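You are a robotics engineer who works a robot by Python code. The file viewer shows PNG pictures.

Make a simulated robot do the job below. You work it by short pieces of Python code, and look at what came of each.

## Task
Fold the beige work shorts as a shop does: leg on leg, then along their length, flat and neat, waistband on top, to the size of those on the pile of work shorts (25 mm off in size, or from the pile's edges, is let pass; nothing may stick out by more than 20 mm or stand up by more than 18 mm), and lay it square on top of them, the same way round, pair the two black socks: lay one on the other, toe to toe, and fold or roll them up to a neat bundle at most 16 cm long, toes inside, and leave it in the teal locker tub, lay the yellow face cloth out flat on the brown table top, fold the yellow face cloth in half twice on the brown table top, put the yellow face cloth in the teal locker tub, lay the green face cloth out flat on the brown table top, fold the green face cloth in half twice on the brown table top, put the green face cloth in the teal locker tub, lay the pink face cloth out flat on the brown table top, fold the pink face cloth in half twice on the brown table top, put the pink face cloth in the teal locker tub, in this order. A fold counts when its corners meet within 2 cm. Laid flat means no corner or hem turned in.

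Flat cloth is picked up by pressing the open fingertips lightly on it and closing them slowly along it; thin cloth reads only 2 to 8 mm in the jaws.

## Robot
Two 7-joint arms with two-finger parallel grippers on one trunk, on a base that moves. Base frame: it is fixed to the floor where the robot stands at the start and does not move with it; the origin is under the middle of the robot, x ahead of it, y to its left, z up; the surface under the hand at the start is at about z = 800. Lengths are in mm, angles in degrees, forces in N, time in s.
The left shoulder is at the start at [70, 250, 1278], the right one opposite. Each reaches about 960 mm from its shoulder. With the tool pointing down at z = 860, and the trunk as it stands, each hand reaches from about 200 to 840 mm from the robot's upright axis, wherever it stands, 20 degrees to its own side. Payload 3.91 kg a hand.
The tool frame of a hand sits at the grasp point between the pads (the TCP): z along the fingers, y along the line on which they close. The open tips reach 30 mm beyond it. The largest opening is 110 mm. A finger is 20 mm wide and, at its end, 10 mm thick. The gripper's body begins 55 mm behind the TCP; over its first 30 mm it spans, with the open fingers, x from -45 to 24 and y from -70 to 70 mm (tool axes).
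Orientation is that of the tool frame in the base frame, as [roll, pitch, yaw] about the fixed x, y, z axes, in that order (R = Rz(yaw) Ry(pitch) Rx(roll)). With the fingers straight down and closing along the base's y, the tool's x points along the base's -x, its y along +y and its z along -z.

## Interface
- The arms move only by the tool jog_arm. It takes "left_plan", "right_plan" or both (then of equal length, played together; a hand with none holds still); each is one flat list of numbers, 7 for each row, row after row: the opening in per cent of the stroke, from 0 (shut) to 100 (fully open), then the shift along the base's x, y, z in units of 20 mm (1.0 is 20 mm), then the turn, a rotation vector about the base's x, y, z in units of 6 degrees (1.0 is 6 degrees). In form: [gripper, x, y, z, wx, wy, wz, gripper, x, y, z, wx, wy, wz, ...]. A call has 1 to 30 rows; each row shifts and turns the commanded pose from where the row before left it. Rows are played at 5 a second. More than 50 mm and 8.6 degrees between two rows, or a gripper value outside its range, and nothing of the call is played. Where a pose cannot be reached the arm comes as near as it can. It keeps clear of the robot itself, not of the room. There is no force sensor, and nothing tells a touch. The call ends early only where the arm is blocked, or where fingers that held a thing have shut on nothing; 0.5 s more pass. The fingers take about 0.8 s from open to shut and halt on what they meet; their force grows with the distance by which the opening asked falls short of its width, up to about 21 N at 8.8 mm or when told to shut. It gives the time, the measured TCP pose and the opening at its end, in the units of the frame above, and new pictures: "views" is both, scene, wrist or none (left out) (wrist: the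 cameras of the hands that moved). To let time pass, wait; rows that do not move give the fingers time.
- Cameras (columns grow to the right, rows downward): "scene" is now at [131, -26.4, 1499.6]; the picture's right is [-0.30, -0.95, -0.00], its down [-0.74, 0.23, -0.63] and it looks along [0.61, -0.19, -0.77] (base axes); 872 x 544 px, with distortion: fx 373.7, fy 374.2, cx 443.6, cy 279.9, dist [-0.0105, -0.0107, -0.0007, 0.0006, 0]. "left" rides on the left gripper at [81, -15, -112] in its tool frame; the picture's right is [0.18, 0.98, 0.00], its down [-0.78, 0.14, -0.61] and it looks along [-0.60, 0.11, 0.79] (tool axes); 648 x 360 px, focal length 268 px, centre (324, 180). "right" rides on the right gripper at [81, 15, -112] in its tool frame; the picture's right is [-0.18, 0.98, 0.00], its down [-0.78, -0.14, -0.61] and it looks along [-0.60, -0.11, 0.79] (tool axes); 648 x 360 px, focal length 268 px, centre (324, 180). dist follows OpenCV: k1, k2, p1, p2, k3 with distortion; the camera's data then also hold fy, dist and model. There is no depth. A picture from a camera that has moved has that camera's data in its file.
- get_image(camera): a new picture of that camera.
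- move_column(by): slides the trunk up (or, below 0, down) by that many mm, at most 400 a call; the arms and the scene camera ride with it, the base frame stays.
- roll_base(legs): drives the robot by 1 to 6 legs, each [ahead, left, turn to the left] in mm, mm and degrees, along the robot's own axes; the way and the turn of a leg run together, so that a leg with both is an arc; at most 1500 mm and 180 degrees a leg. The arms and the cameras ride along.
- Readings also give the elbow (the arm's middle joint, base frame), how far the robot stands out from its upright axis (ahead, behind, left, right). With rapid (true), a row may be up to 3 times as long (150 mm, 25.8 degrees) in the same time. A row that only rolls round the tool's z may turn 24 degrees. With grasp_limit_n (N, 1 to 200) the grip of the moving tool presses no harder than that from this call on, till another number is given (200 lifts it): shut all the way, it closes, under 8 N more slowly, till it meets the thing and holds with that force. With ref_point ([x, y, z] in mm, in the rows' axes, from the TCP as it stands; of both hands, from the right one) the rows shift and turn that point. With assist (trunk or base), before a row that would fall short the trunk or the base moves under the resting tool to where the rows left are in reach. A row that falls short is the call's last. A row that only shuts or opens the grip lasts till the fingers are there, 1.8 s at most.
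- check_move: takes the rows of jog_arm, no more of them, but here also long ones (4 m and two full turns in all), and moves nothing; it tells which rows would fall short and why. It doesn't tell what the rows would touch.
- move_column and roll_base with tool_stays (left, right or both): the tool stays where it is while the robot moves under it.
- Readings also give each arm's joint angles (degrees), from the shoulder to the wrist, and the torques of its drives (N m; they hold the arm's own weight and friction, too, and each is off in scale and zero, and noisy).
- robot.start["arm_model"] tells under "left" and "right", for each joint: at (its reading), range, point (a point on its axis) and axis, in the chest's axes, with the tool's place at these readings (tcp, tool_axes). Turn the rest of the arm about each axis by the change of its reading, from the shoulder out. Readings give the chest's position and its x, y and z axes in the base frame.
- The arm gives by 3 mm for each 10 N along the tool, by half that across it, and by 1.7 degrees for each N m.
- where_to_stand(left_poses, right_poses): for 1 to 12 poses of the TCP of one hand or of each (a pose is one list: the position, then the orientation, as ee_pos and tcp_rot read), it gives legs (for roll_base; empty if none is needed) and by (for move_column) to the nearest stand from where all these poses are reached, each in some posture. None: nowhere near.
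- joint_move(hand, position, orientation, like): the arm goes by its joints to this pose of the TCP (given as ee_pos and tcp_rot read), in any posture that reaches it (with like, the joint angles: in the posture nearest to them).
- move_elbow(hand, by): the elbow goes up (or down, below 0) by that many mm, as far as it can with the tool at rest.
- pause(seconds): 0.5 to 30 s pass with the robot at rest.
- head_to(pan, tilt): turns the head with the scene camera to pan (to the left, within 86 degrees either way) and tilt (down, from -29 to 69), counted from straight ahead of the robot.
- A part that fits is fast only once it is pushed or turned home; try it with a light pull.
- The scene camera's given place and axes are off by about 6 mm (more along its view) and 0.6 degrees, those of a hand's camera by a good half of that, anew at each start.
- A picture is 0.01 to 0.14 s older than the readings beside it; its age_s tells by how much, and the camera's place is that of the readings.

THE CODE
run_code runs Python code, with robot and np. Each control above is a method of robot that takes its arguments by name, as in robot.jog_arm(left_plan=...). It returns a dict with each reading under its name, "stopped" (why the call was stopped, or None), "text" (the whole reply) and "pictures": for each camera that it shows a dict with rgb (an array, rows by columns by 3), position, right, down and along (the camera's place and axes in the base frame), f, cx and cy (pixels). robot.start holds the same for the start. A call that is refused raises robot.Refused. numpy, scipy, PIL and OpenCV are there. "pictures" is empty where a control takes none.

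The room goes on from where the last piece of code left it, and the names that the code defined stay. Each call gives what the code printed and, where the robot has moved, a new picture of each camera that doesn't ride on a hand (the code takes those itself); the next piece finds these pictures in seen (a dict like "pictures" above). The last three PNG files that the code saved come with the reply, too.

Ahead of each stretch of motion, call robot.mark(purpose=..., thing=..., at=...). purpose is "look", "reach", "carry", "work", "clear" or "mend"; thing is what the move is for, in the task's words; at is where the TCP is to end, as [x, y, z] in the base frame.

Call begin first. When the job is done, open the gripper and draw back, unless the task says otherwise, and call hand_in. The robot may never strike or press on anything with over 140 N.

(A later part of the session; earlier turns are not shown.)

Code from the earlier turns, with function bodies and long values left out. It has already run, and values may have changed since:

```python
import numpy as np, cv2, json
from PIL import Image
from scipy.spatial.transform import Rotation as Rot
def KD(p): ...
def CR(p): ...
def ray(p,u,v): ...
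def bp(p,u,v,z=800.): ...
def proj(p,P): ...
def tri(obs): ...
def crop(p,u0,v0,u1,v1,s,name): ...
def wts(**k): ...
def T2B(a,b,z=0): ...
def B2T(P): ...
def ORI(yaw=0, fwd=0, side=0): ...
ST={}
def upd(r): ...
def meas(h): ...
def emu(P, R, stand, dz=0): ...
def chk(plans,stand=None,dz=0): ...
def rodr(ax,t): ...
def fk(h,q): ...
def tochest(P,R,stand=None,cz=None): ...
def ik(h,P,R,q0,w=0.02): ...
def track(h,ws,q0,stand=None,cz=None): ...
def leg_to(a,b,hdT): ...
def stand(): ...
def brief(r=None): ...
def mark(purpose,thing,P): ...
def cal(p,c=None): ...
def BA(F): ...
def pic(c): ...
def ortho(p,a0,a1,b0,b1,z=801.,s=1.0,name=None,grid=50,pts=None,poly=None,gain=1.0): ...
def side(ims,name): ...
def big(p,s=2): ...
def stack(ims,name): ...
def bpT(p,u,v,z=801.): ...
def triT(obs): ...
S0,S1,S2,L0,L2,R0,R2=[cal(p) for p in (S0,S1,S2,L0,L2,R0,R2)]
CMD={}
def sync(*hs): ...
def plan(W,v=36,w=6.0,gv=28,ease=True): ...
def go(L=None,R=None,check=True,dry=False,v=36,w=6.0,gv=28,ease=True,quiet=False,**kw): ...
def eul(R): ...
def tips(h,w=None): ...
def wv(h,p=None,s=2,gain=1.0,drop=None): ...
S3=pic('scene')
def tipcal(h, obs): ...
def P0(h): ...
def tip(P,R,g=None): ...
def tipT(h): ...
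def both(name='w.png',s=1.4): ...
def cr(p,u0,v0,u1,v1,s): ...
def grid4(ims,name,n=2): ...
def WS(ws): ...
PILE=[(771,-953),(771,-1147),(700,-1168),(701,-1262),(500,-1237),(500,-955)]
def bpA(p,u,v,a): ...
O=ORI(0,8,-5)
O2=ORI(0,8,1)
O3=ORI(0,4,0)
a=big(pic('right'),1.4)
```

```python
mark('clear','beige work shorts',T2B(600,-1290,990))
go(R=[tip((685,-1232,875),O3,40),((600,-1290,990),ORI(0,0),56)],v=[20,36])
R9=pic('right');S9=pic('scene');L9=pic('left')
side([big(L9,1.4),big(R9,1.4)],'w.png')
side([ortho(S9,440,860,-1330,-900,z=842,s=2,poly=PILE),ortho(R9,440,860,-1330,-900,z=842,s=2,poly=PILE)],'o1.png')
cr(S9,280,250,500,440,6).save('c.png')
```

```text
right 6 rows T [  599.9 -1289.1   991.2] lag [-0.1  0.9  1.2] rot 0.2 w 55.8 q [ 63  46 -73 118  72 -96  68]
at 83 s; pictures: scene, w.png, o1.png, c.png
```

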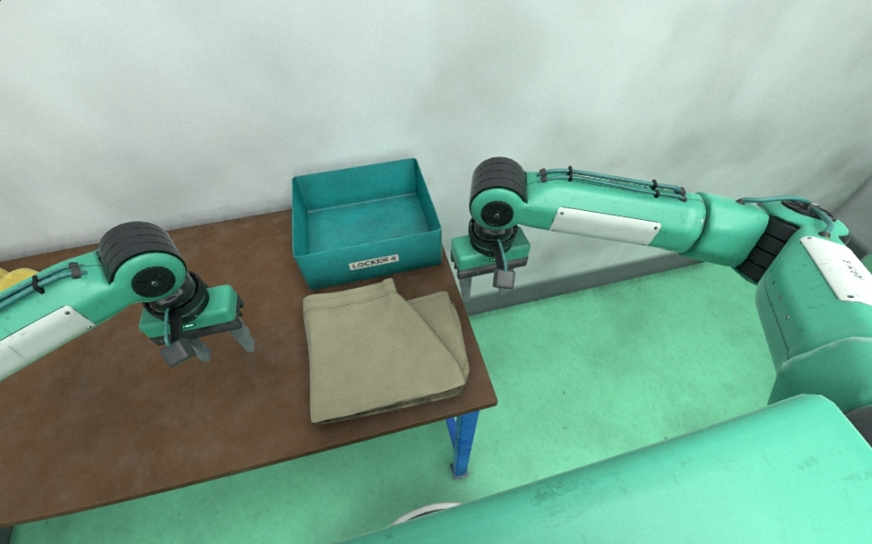

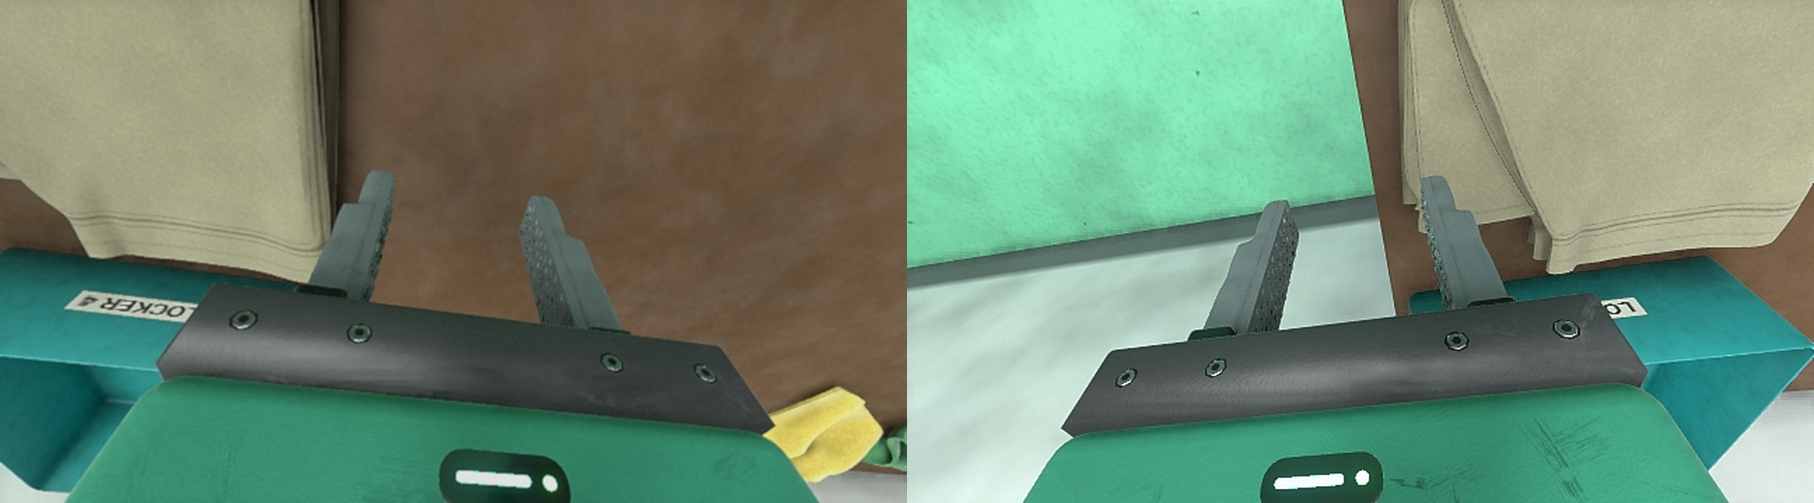

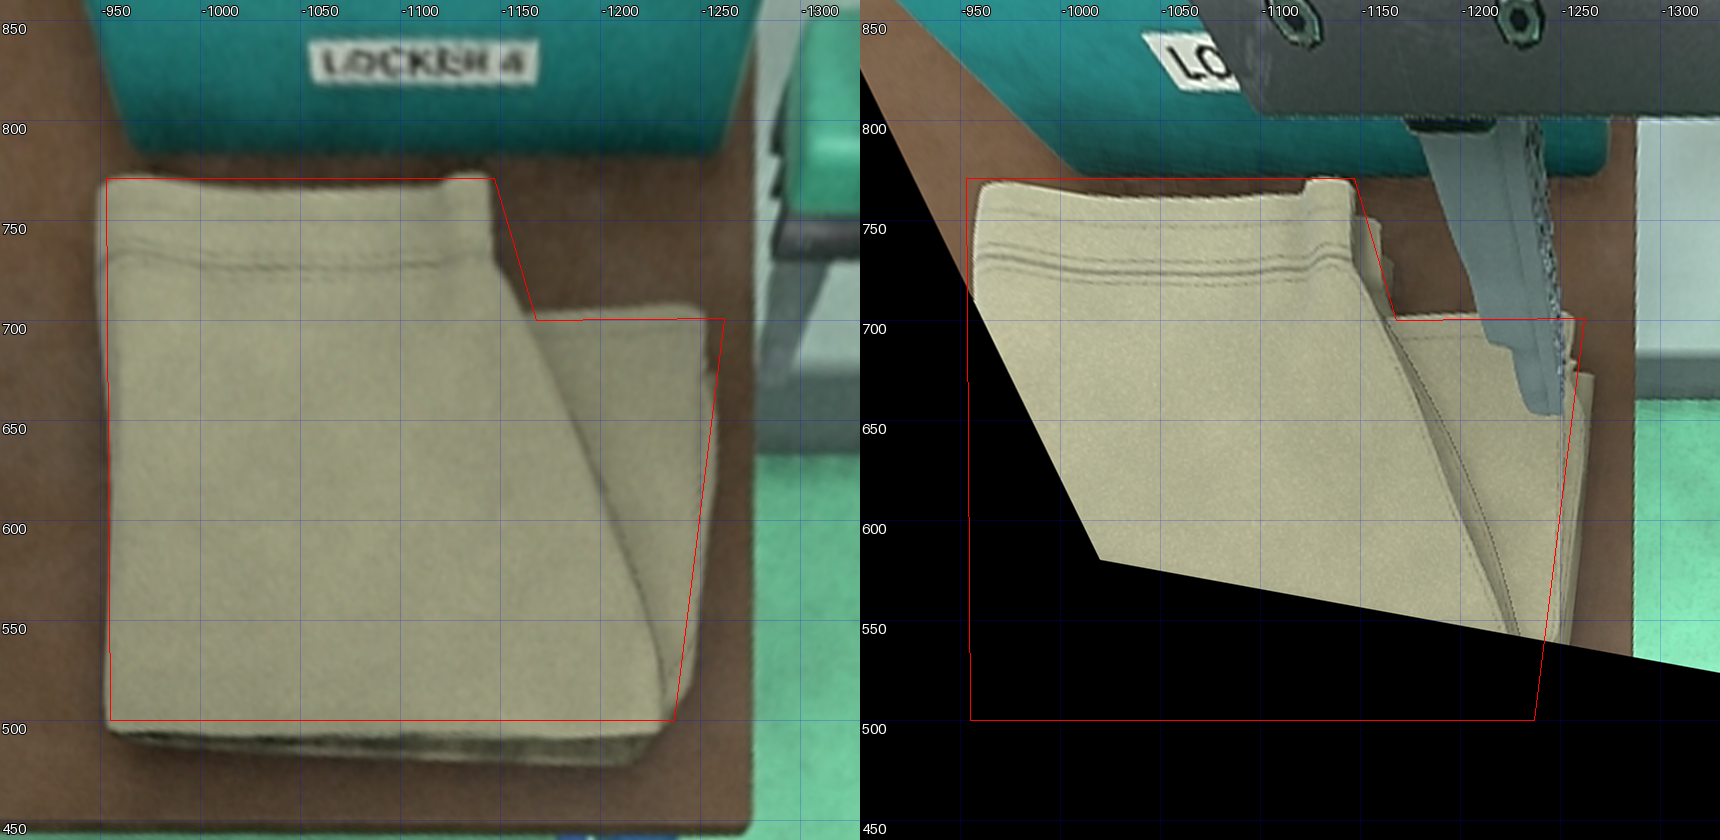

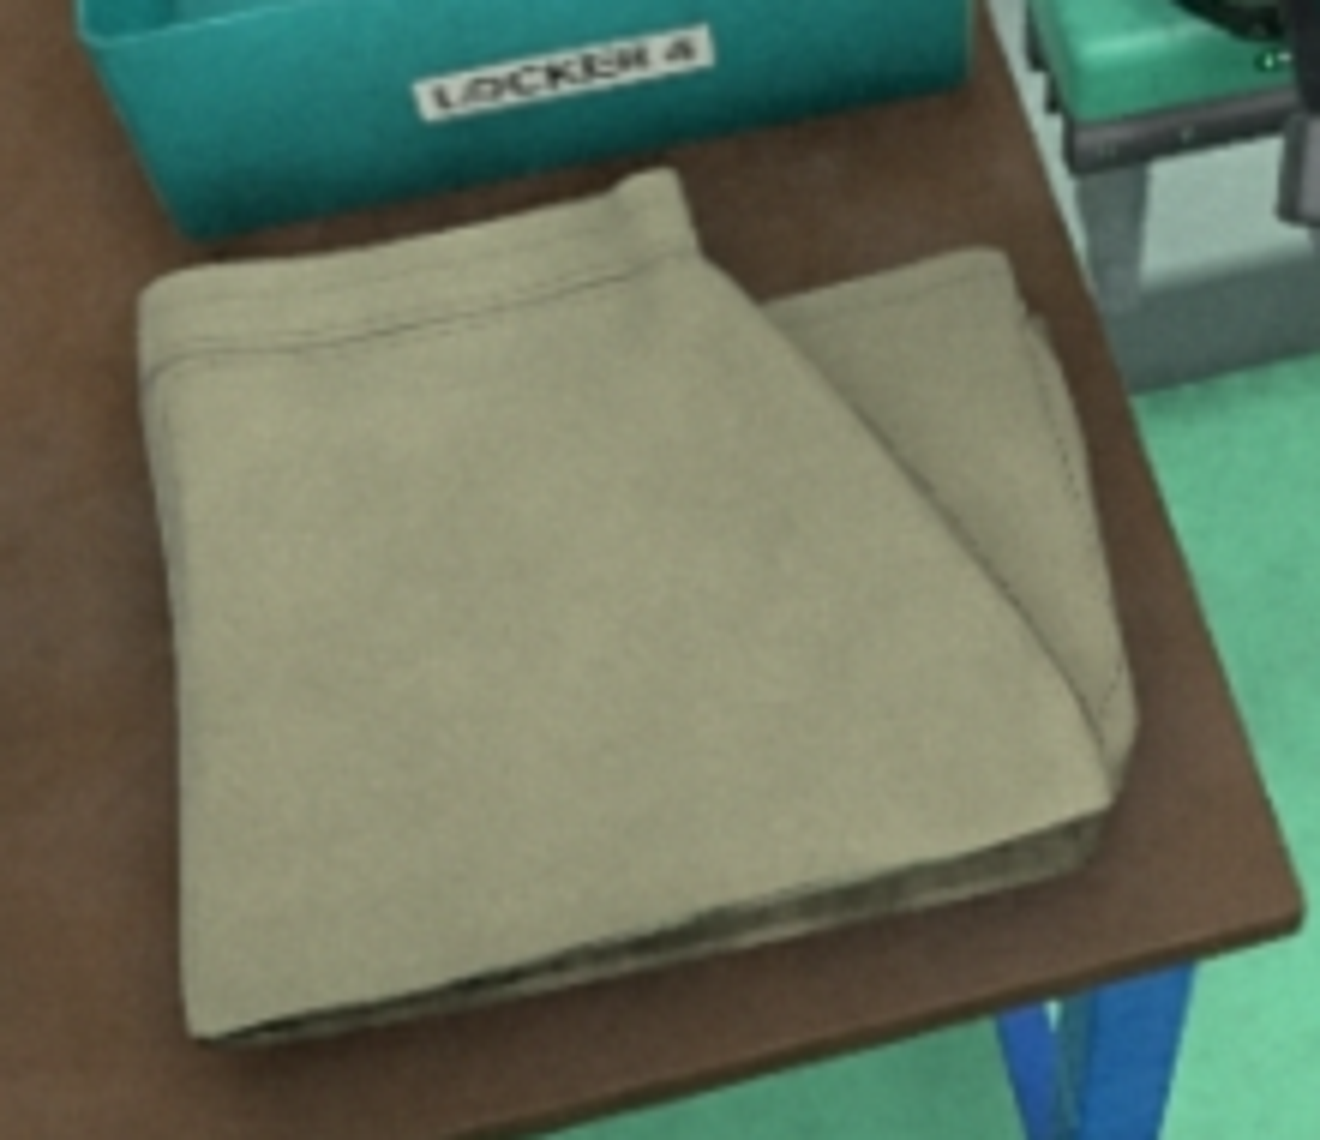

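```python
ortho(S2,440,1140,-420,340,z=803,s=1.6,name='o1.png',gain=1.3)
ortho(S3,440,1140,-420,340,z=803,s=1.6,name='o3.png',gain=1.3) if False else None
ortho(cal(R0),440,1140,-420,340,z=803,s=1.6,name='o2.png',gain=1.3)
print('wall at floor',B2T(bp(S0,333,500,0)).round(),B2T(bp(S0,333,543,0)).round())
```

```text
wall at floor [441. 328.   0.] [312. 331.   0.]
at 83 s; pictures: o1.png, o2.png
```

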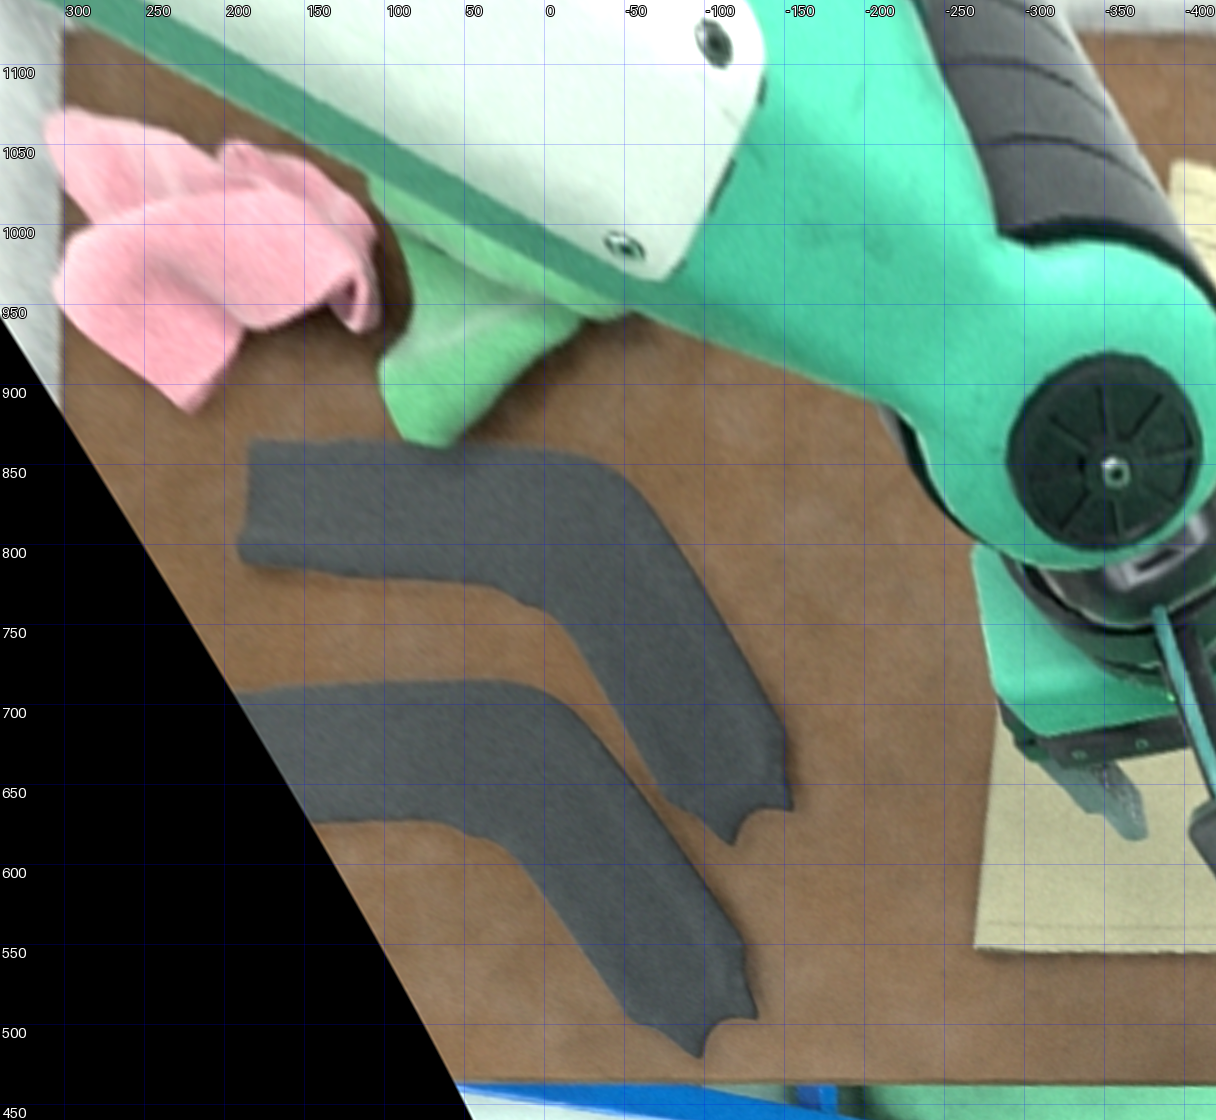

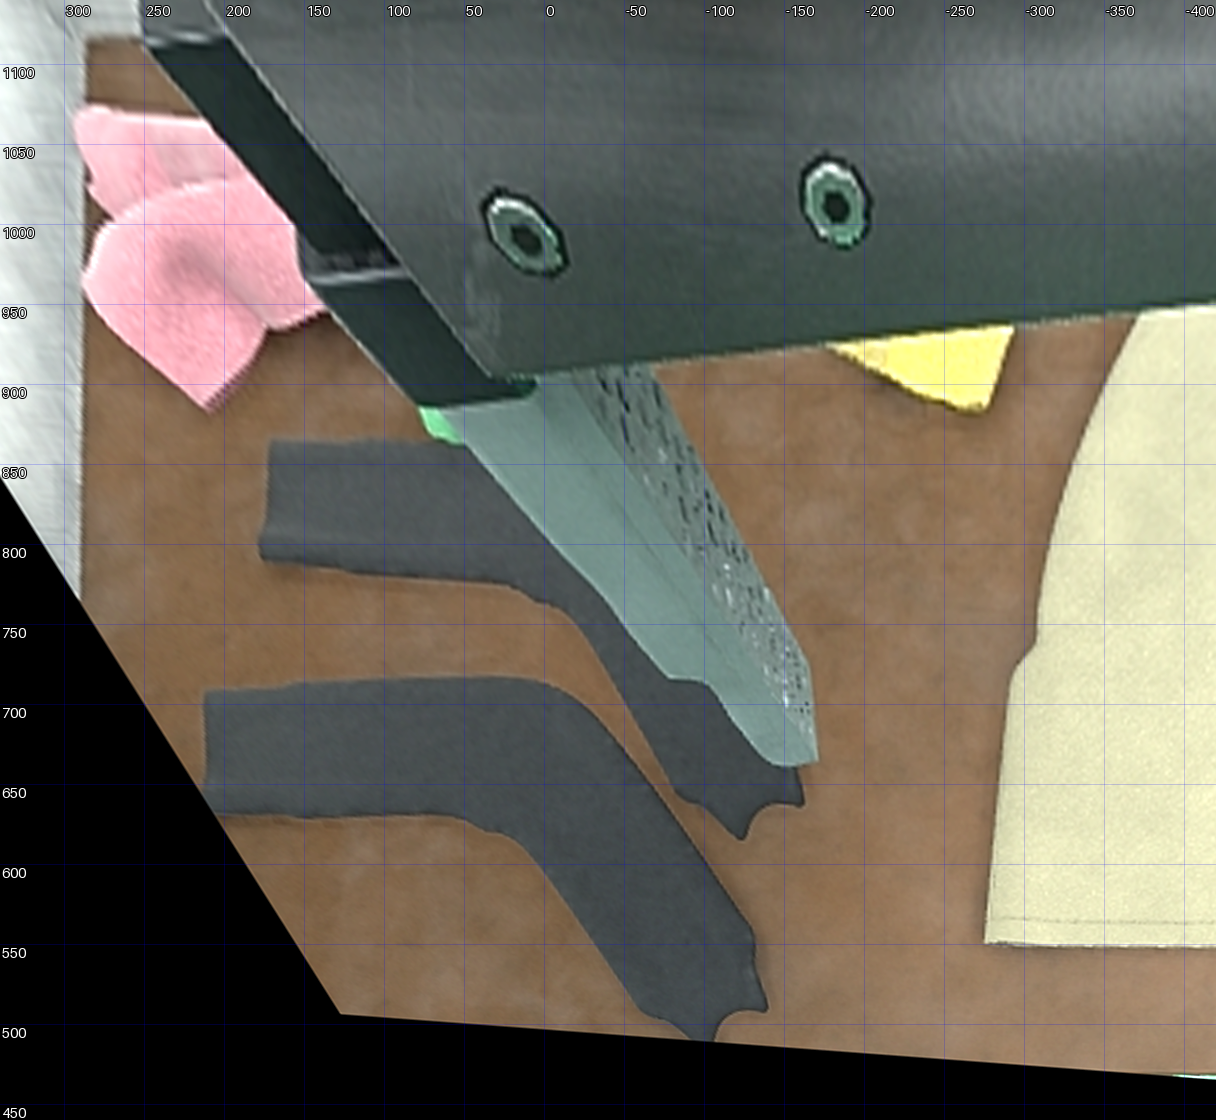

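```python
def elb(h): return B2T(ST[h+'_elbow']).round()
def c2T(pc,st,cz):
    q=Rot.from_euler('z',st[2],degrees=True).apply(pc+np.array([4,0,0]));return (q+np.array([st[0],st[1],cz])).round()
def track(h,ws,q0,stand_=None,cz=None):
    q=q0;st=stand() if stand_ is None else stand_;cz=cz or ST['chest position'][2]
    for P,R in ws:
        p,r=tochest(P,R,st,cz);q,e=ik(h,p,r,q);pts=fk(h,q)[2]
        print(h,B2T(P).round(),'q',q.round(),'err',round(e,1),'elbowT',c2T(pts[3],st,cz))
    return q
print(elb('left'),stand(),ST['stands out'])
for st in ((220,-400,30),(220,-440,28)):
    cz=1180
    print(st,'elbow on arrival',c2T(fk('left',ST['left_joint angles'])[2][3],st,cz))
    track('left',WS([((825,135,830),ORI(0,10),0),((750,150,950),ORI(0,5),0),((670,172,830),ORI(0,0),0),((670,205,830),ORI(0,0),0),((575,-55,830),ORI(-55,0),0),tip((665,100,830),ORI(0,0,-40))]),ST['left_joint angles'],st,cz)
    track('right',WS([((665,-105,830),ORI(125,0),0),((530,-85,830),ORI(125,0),0),((500,-105,830),ORI(125,0),0),((665,50,830),ORI(90,0),0)]),ST['right_joint angles'],st,cz)
```

```text
[ 411. -541. 1178.] [ 1.0550e+02 -1.1038e+03  1.0000e-01] [540.0, 290.0, 640.0, 600.0]
(220, -400, 30) elbow on arrival [ 200.  238. 1078.]
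left [825. 135. 830.] q [ 72.  17. -78.  50.  73. -74.   2.] err 0.0 elbowT [ 425.  126. 1064.]
left [750. 150. 950.] q [ 79.  30. -77.  71.  78. -89.   9.] err 0.0 elbowT [ 366.  188. 1116.]
left [670. 172. 830.] q [ 69.  38. -80.  77.  75. -83.   9.] err 0.0 elbowT [ 304.  208. 1068.]
left [670. 205. 830.] q [ 70.  39. -80.  73.  76. -83.   4.] err 0.0 elbowT [ 303.  209. 1071.]
left [575. -55. 830.] q [ 68.  37. -89. 113.  69. -86.  -8.] err 0.0 elbowT [ 310.  201. 1055.]
left [665. 119. 853.] q [ 62.  37. -68.  66. 108. -89.  -6.] err 0.0 elbowT [ 299.  197. 1033.]
right [ 665. -105.  830.] q [ 69.  14. -88.  92.  70. -87. -17.] err 0.0 elbowT [ 762. -462. 1043.]
right [530. -85. 830.] q [ 66.   3. -91.  98.  66. -91.  -0.] err 0.0 elbowT [ 725. -400. 1020.]
right [ 500. -105.  830.] q [ 65.   3. -92. 103.  65. -92.   5.] err 0.0 elbowT [ 722. -402. 1013.]
right [665.  50. 830.] q [ 70. -10. -84.  56.  68. -87.   5.] err 0.0 elbowT [ 679. -319. 1049.]
(220, -440, 28) elbow on arrival [ 222.  199. 1078.]
left [825. 135. 830.] q [ 72.  21. -77.  46.  74. -73.  -3.] err 0.0 elbowT [ 427.   95. 1067.]
left [750. 150. 950.] q [ 79.  34. -76.  68.  78. -89.   4.] err 0.0 elbowT [ 364.  157. 1118.]
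left [670. 172. 830.] q [ 69.  42. -79.  74.  76. -83.   4.] err 0.0 elbowT [ 303.  175. 1072.]
left [670. 205. 830.] q [ 69.  42. -79.  69.  77. -82.  -2.] err 0.0 elbowT [ 305.  175. 1075.]
left [575. -55. 830.] q [ 67.  43. -87. 113.  70. -85. -13.] err 0.0 elbowT [ 289.  177. 1062.]
left [665. 119. 853.] q [ 63.  40. -67.  62. 109. -92. -11.] err 0.0 elbowT [ 305.  163. 1040.]
right [ 665. -105.  830.] q [ 70.   6. -88.  82.  70. -87. -20.] err 0.0 elbowT [ 740. -467. 1045.]
right [530. -85. 830.] q [ 67.  -4. -91.  89.  67. -90.  -5.] err 0.0 elbowT [ 701. -414. 1026.]
right [ 500. -105.  830.] q [ 66.  -3. -92.  94.  66. -92.   0.] err 0.0 elbowT [ 699. -417. 1018.]
right [665.  50. 830.] q [ 74. -20. -90.  40.  76. -81.  -1.] err 5.6 elbowT [ 638. -322. 1077.]
at 83 s; pictures: none, as the robot has not moved
```

```python
mark('reach','black socks',T2B(825,135,900))
r=upd(robot.roll_base(legs=[leg_to(215,-445,28)]));print(r['stopped'],elb('left'))
r=upd(robot.move_column(by=-80))
r=upd(robot.head_to(pan=8,tilt=54));brief(r);sync();print(elb('left'))
S10=pic('scene');L10=pic('left');R10=pic('right')
side([big(L10,1.4),big(R10,1.4)],'w.png')
side([ortho(S10,440,1140,-250,340,z=803,s=1.5,gain=1.3),ortho(L10,440,1140,-250,340,z=803,s=1.5,gain=1.3)],'o1.png')
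```

```text
None [ 225.  183. 1178.]
left T [541.5 -13.4 910.6] dir [-0.  0. -1.] w 56.2 q [ 65.  54. -76. 119.  74. -92.  64.]
right T [ 741.  -393.1  910.8] dir [-0.   -0.01 -1.  ] w 55.8 q [ 63.  46. -73. 118.  72. -96.  68.]
t 89.4 stand [ 216.4 -454.4   27.7] chest z 1199.0
[ 225.  183. 1098.]
at 89 s; pictures: scene, w.png, o1.png
```

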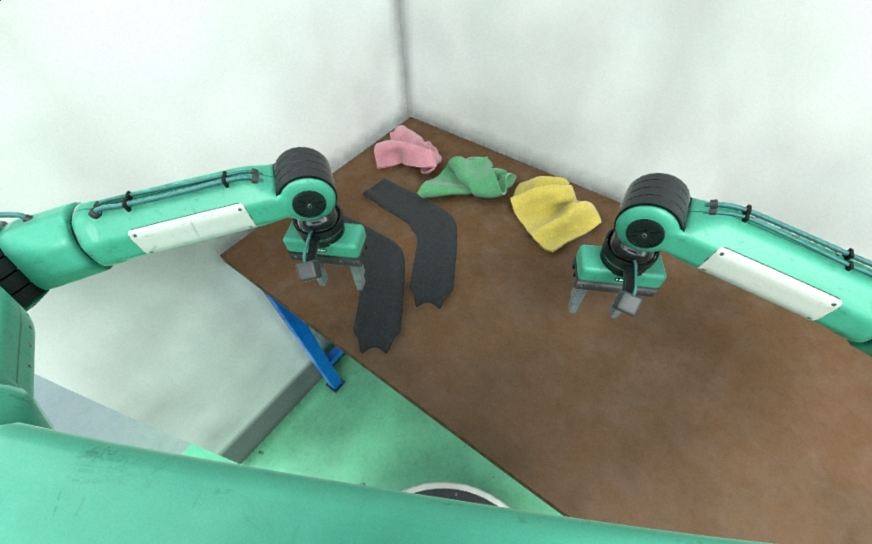

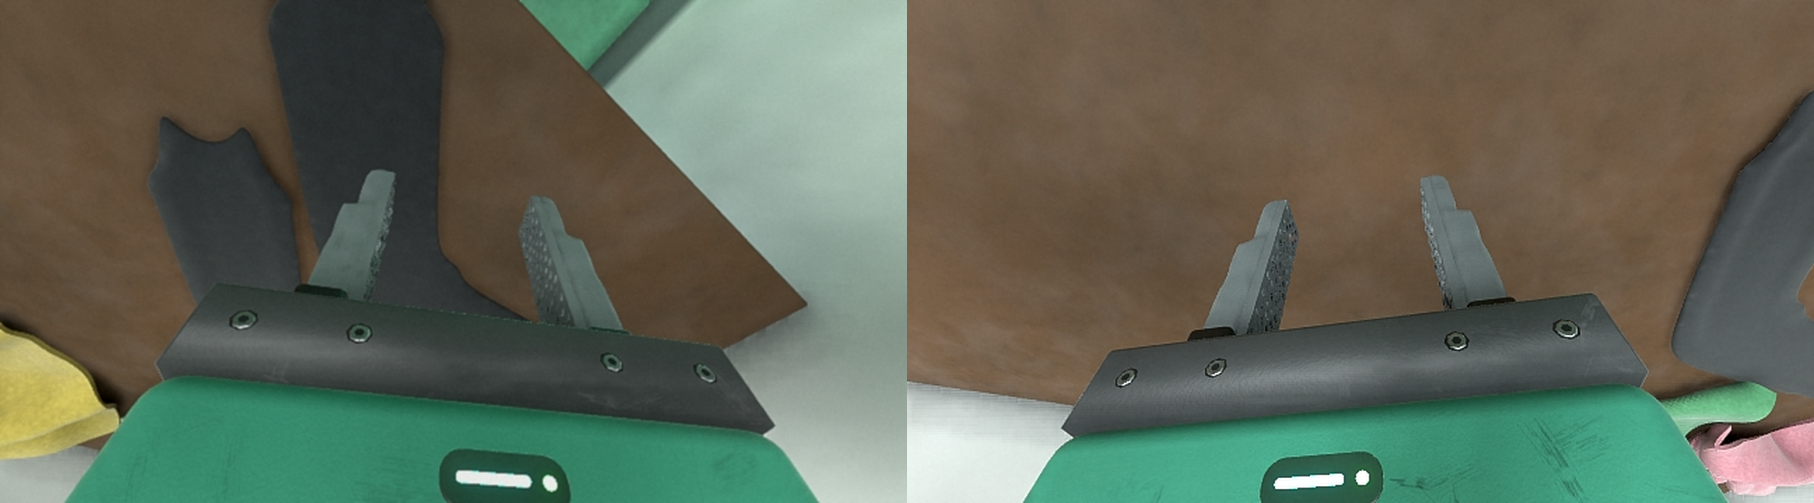

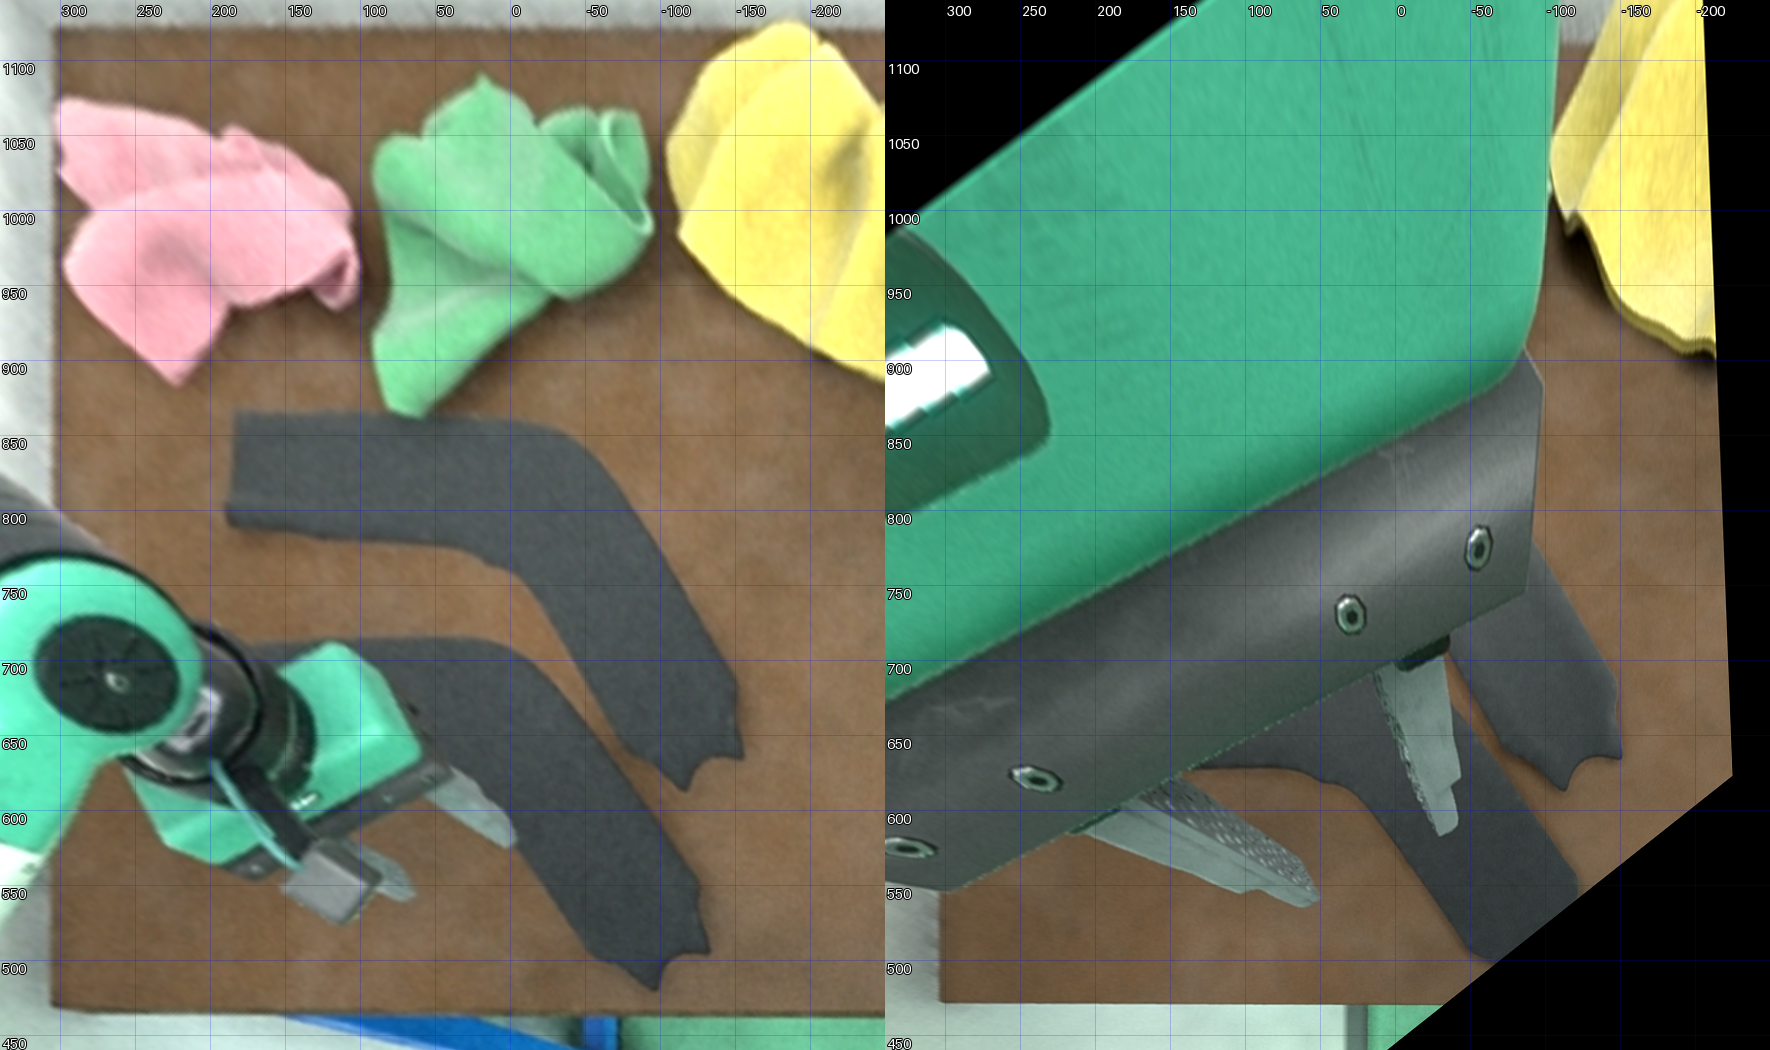

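```python
farT,farC=np.array([624.5,-135.5]),np.array([828,186.]);nearT,nearC=np.array([492.5,-114.5]),np.array([669,223.])
ang=np.arctan2(*(nearC-nearT)[::-1])-np.arctan2(*(farC-farT)[::-1])
R2d=lambda t:np.array([[np.cos(t),-np.sin(t)],[np.sin(t),np.cos(t)]])
XF=lambda p:R2d(ang)@(np.array(p[:2])-(farT+farC)/2)+(nearT+nearC)/2
print(np.degrees(ang),XF((834,122)),XF((684,-107.4)))
mark('reach','far black sock',T2B(830,140,860))
OL=ORI(-4,10);OR=ORI(122,0)
go(L=[((720,90,915),ORI(10,5),46),tip((834,140,826),OL,40)],R=[((730,-250,915),ORI(80,0),46),tip((669,-117,826),OR,40)],w=7.5)
print(elb('left'))
L11=pic('left');R11=pic('right')
side([wv('left',L11,1.4,drop=802),wv('right',R11,1.4,drop=802)],'w.png')
side([ortho(L11,740,920,20,240,z=804,s=3,grid=20,gain=1.3),ortho(R11,570,770,-200,-20,z=804,s=3,grid=20,gain=1.3)],'o1.png')
```

```text
4.724700813942143 [680.16474257 159.54641001] [549.56970346 -81.42930611]
left 15 rows T [829.  141.9 854.9] lag [ 0.2  1.9 -0.6] rot 0.2 w 40.2 q [ 72  21 -75  44  74 -74 -10]
right 15 rows T [ 668.4 -115.6  855.4] lag [-0.6  1.4 -0.6] rot 0.3 w 41.0 q [ 70   5 -87  82  70 -89 -18]
[ 429.   80. 1091.]
at 94 s; pictures: scene, w.png, o1.png
```

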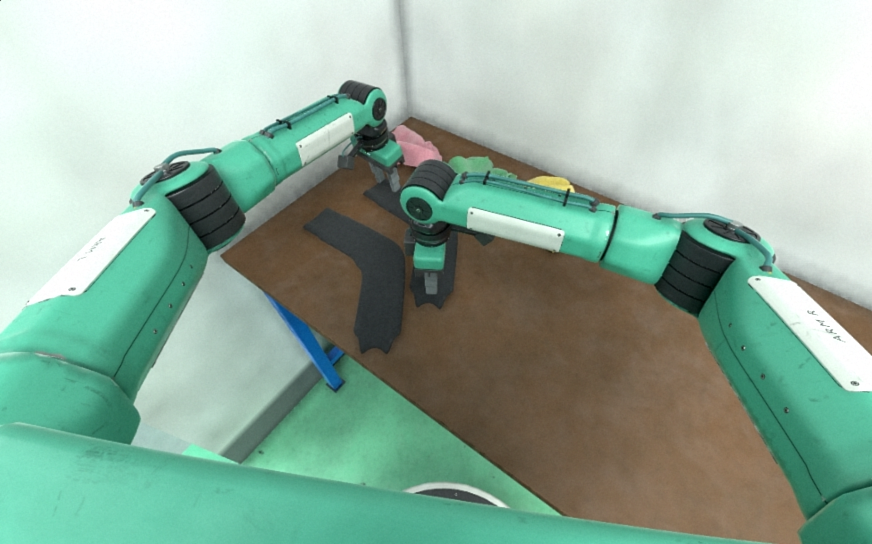

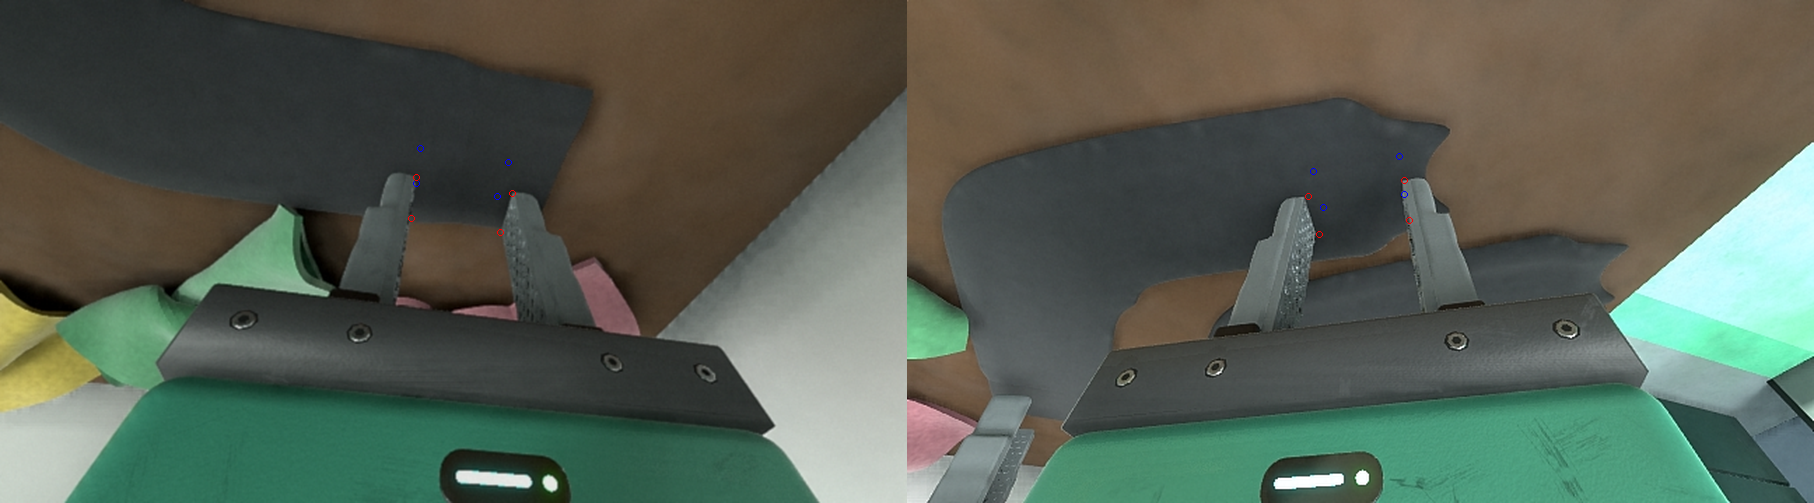

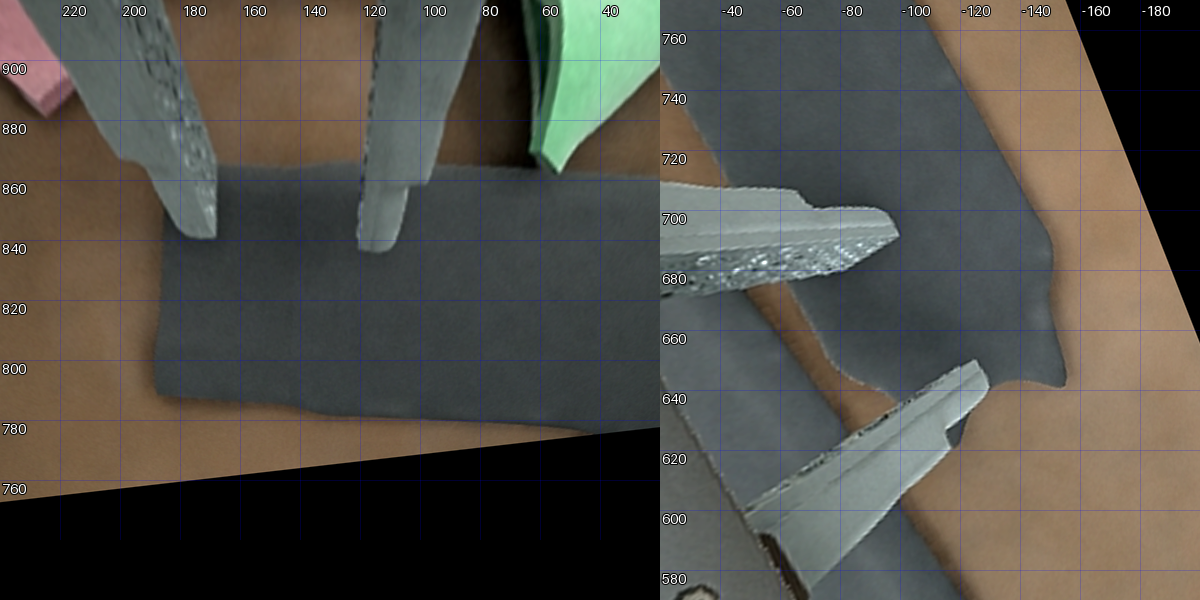

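```python
mark('reach','far black sock',T2B(830,140,830))
go(L=[tip((833,140,806),OL),tip((833,140,800.5),OL)],R=[tip((674,-115,806),OR),tip((674,-115,798.5),OR)],v=[12,5])
mark('work','pinch the far black sock',T2B(830,126,830))
go(L=[tip((832,126,800.5),OL,13)],R=[tip((674+11.8,-115+7.4,798.5),OR,13)],gv=6,ease=False)
go(L=[(None,None,0)],R=[(None,None,0)])
print(tipT('left'),tipT('right'))
both()
```

```text
left 4 rows T [827.3 141.8 832.7] lag [-0.5  1.8  2.7] rot 0.2 w 40.2 q [ 71  20 -75  42  73 -72 -11]
right 4 rows T [ 673.4 -114.   829.8] lag [-0.6  1.   1.3] rot 0.4 w 39.8 q [ 68   5 -88  79  68 -86 -19]
left 5 rows T [826.6 128.2 832.7] lag [-0.2  2.2  2.7] rot 0.2 w 13.3 q [ 70  21 -75  45  72 -72  -9]
right 5 rows T [ 684.4 -107.   829.8] lag [-1.4  0.6  1.3] rot 0.2 w 12.5 q [ 69   4 -88  76  69 -86 -21]
left 1 rows T [826.7 127.3 832.9] lag [-0.1  1.3  2.9] rot 0.3 w 4.3 q [ 70  21 -75  46  72 -72  -8]
right 1 rows T [ 685.3 -106.8  829.9] lag [-0.5  0.8  1.4] rot 0.4 w 4.3 q [ 69   4 -88  76  69 -86 -21]
[832.  127.3 803.4] [ 685.5 -106.8  799.9]
at 102 s; pictures: scene, w.png
```

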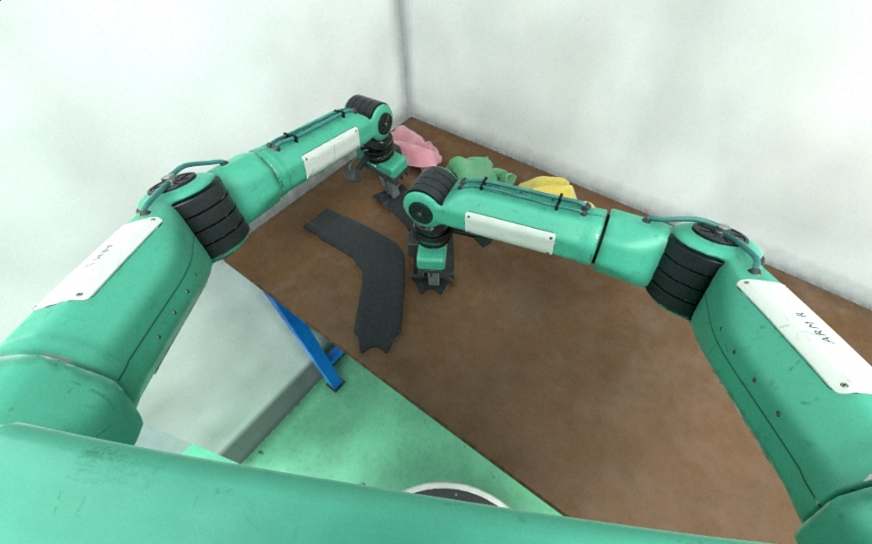

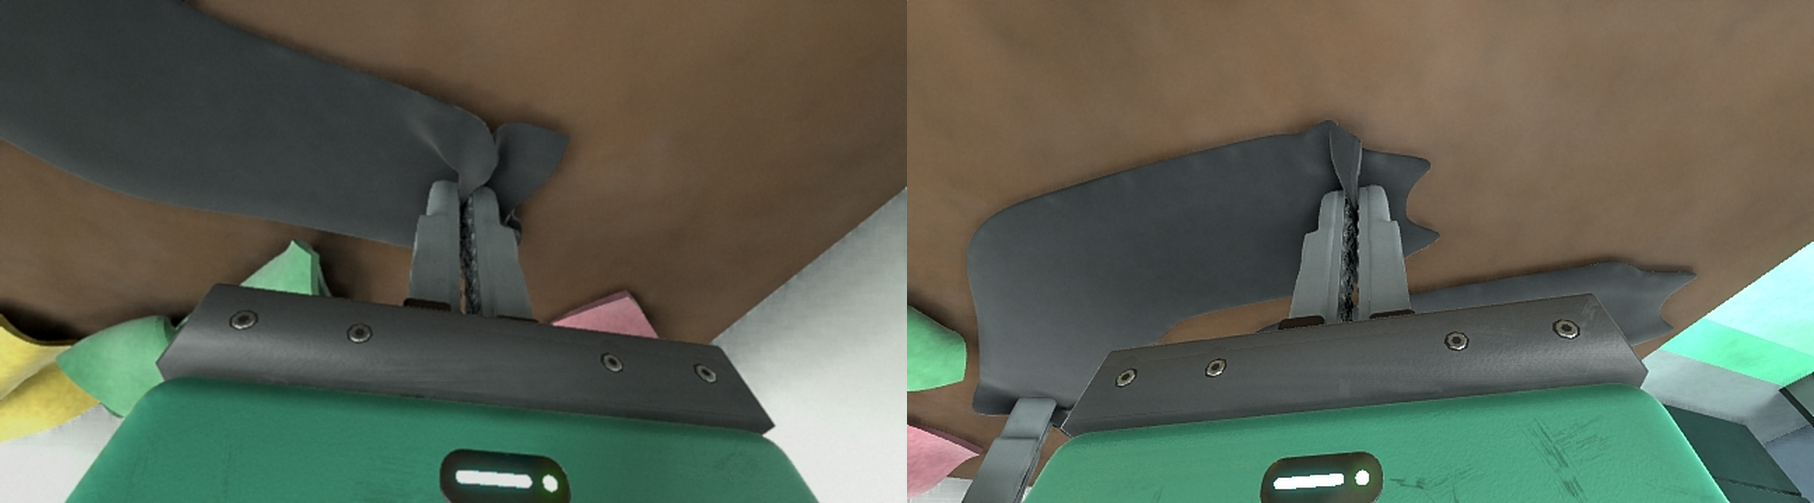

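```python
tl=XF((832,127.3));tr=XF((680.5,-106.8))+[5,0];n=R2d(ang)@np.array([.843,-.537]);print(tl,tr,n)
OL2=ORI(0.7,10);OR2=ORI(126.7,0)
mark('carry','far black sock onto the other',T2B(*(tl+n*60),945))
go(L=[tip((815,134,860),ORI(-3,10)),tip((*(tl+n*65),915),OL2)],R=[tip((670,-99,857),ORI(123,0)),tip((*(tr+n*65),912),OR2)],v=[18,18])
print(elb('left'))
both()
S12=pic('scene');cr(S12,280,130,560,380,4).save('c.png')
```

```text
[677.73498737 164.66366412] [551.03217566 -81.1196335 ] [ 0.88436716 -0.4657389 ]
left 9 rows T [728.9 135.4 944.1] lag [-1.1  1.  -0.4] rot 0.3 w 4.3 q [ 74  40 -73  78  75 -83   8]
right 9 rows T [ 608.5 -110.1  941.4] lag [ 0.   1.3 -0.6] rot 0.1 w 4.3 q [ 76   2 -84  90  75 -96 -12]
[ 322.  159. 1117.]
at 104 s; pictures: scene, w.png, c.png
```

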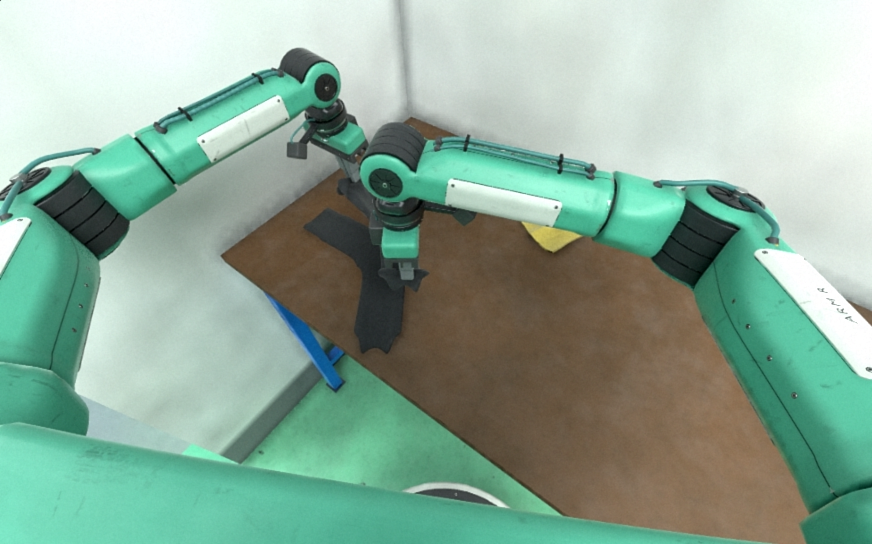

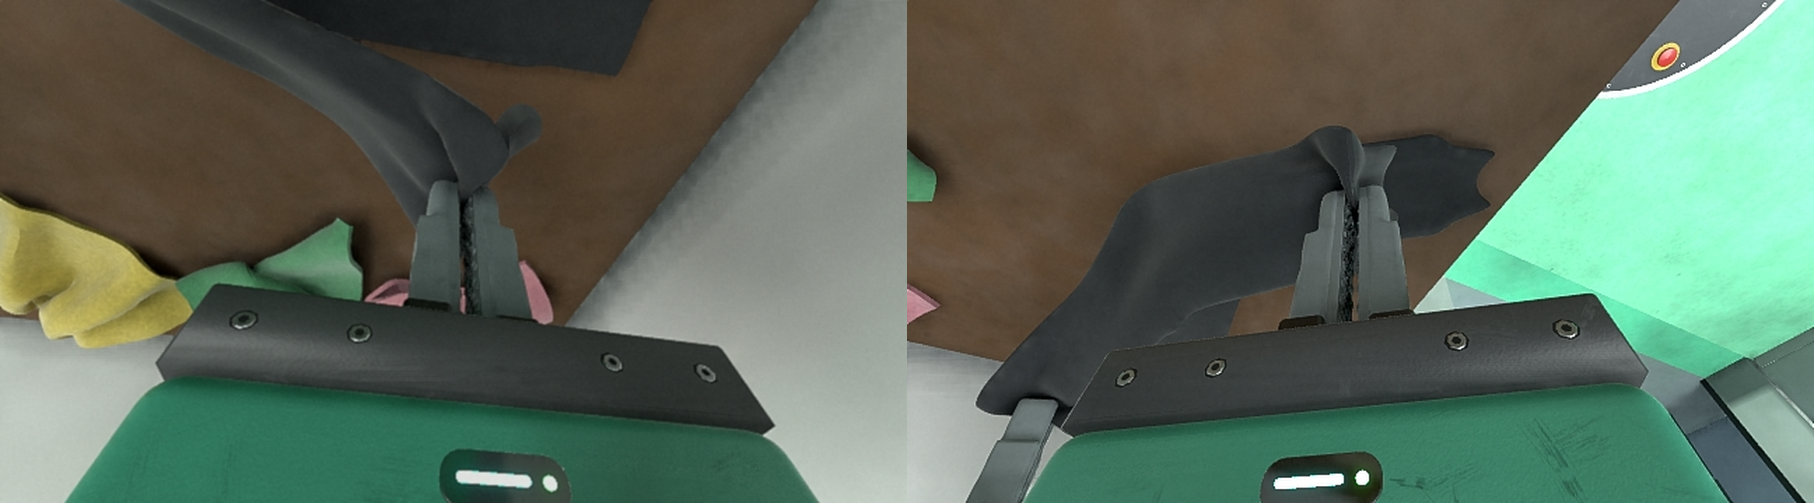

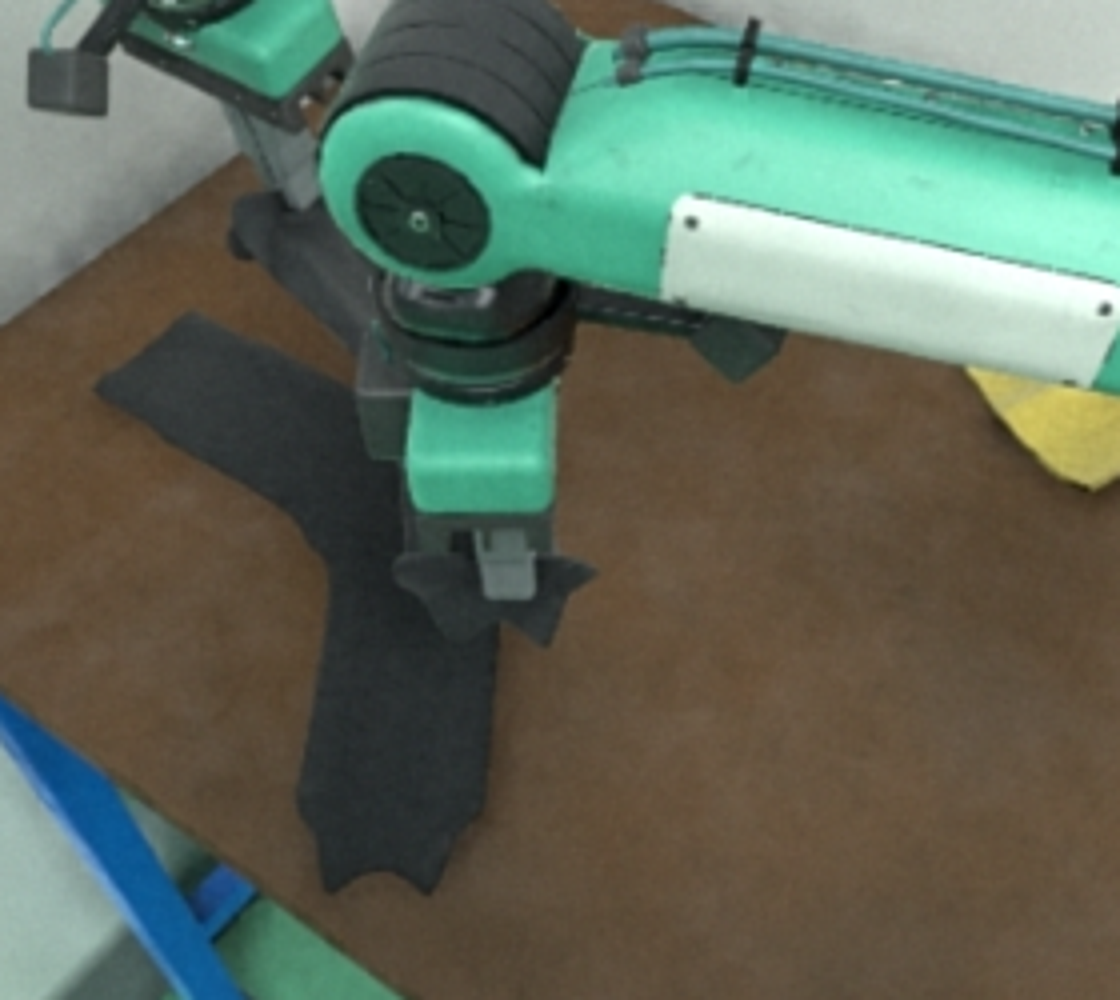

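```python
mark('carry','far black sock onto the other',T2B(*tl,840))
go(L=[tip((*(tl+n*72),892),OL2),tip((*(tl+n*50),858),OL2),tip((*(tl+n*22),828),OL2),tip((*tl,813),OL2)],
   R=[tip((*(tr+n*72),889),OR2),tip((*(tr+n*50),855),OR2),tip((*(tr+n*22),825),OR2),tip((*tr,810),OR2)],v=14)
print(elb('left'))
L13=pic('left');R13=pic('right');S13=pic('scene')
def gam(I,g=.6): return Image.fromarray((255*(np.array(I)/255.)**g).astype(np.uint8))
side([gam(big(L13,1.4)),gam(big(R13,1.4))],'w.png')
gam(cr(S13,280,130,560,380,4)).save('c.png')
```

```text
left 10 rows T [671.3 165.7 842.8] lag [-1.3  1.   0.3] rot 0.1 w 4.3 q [ 65  47 -75  80  73 -73   5]
right 10 rows T [551.1 -80.3 839.3] lag [ 0.1  0.8 -0.7] rot 0.1 w 4.3 q [ 67  -5 -90  83  67 -89 -10]
[ 268.  168. 1081.]
at 107 s; pictures: scene, w.png, c.png
```

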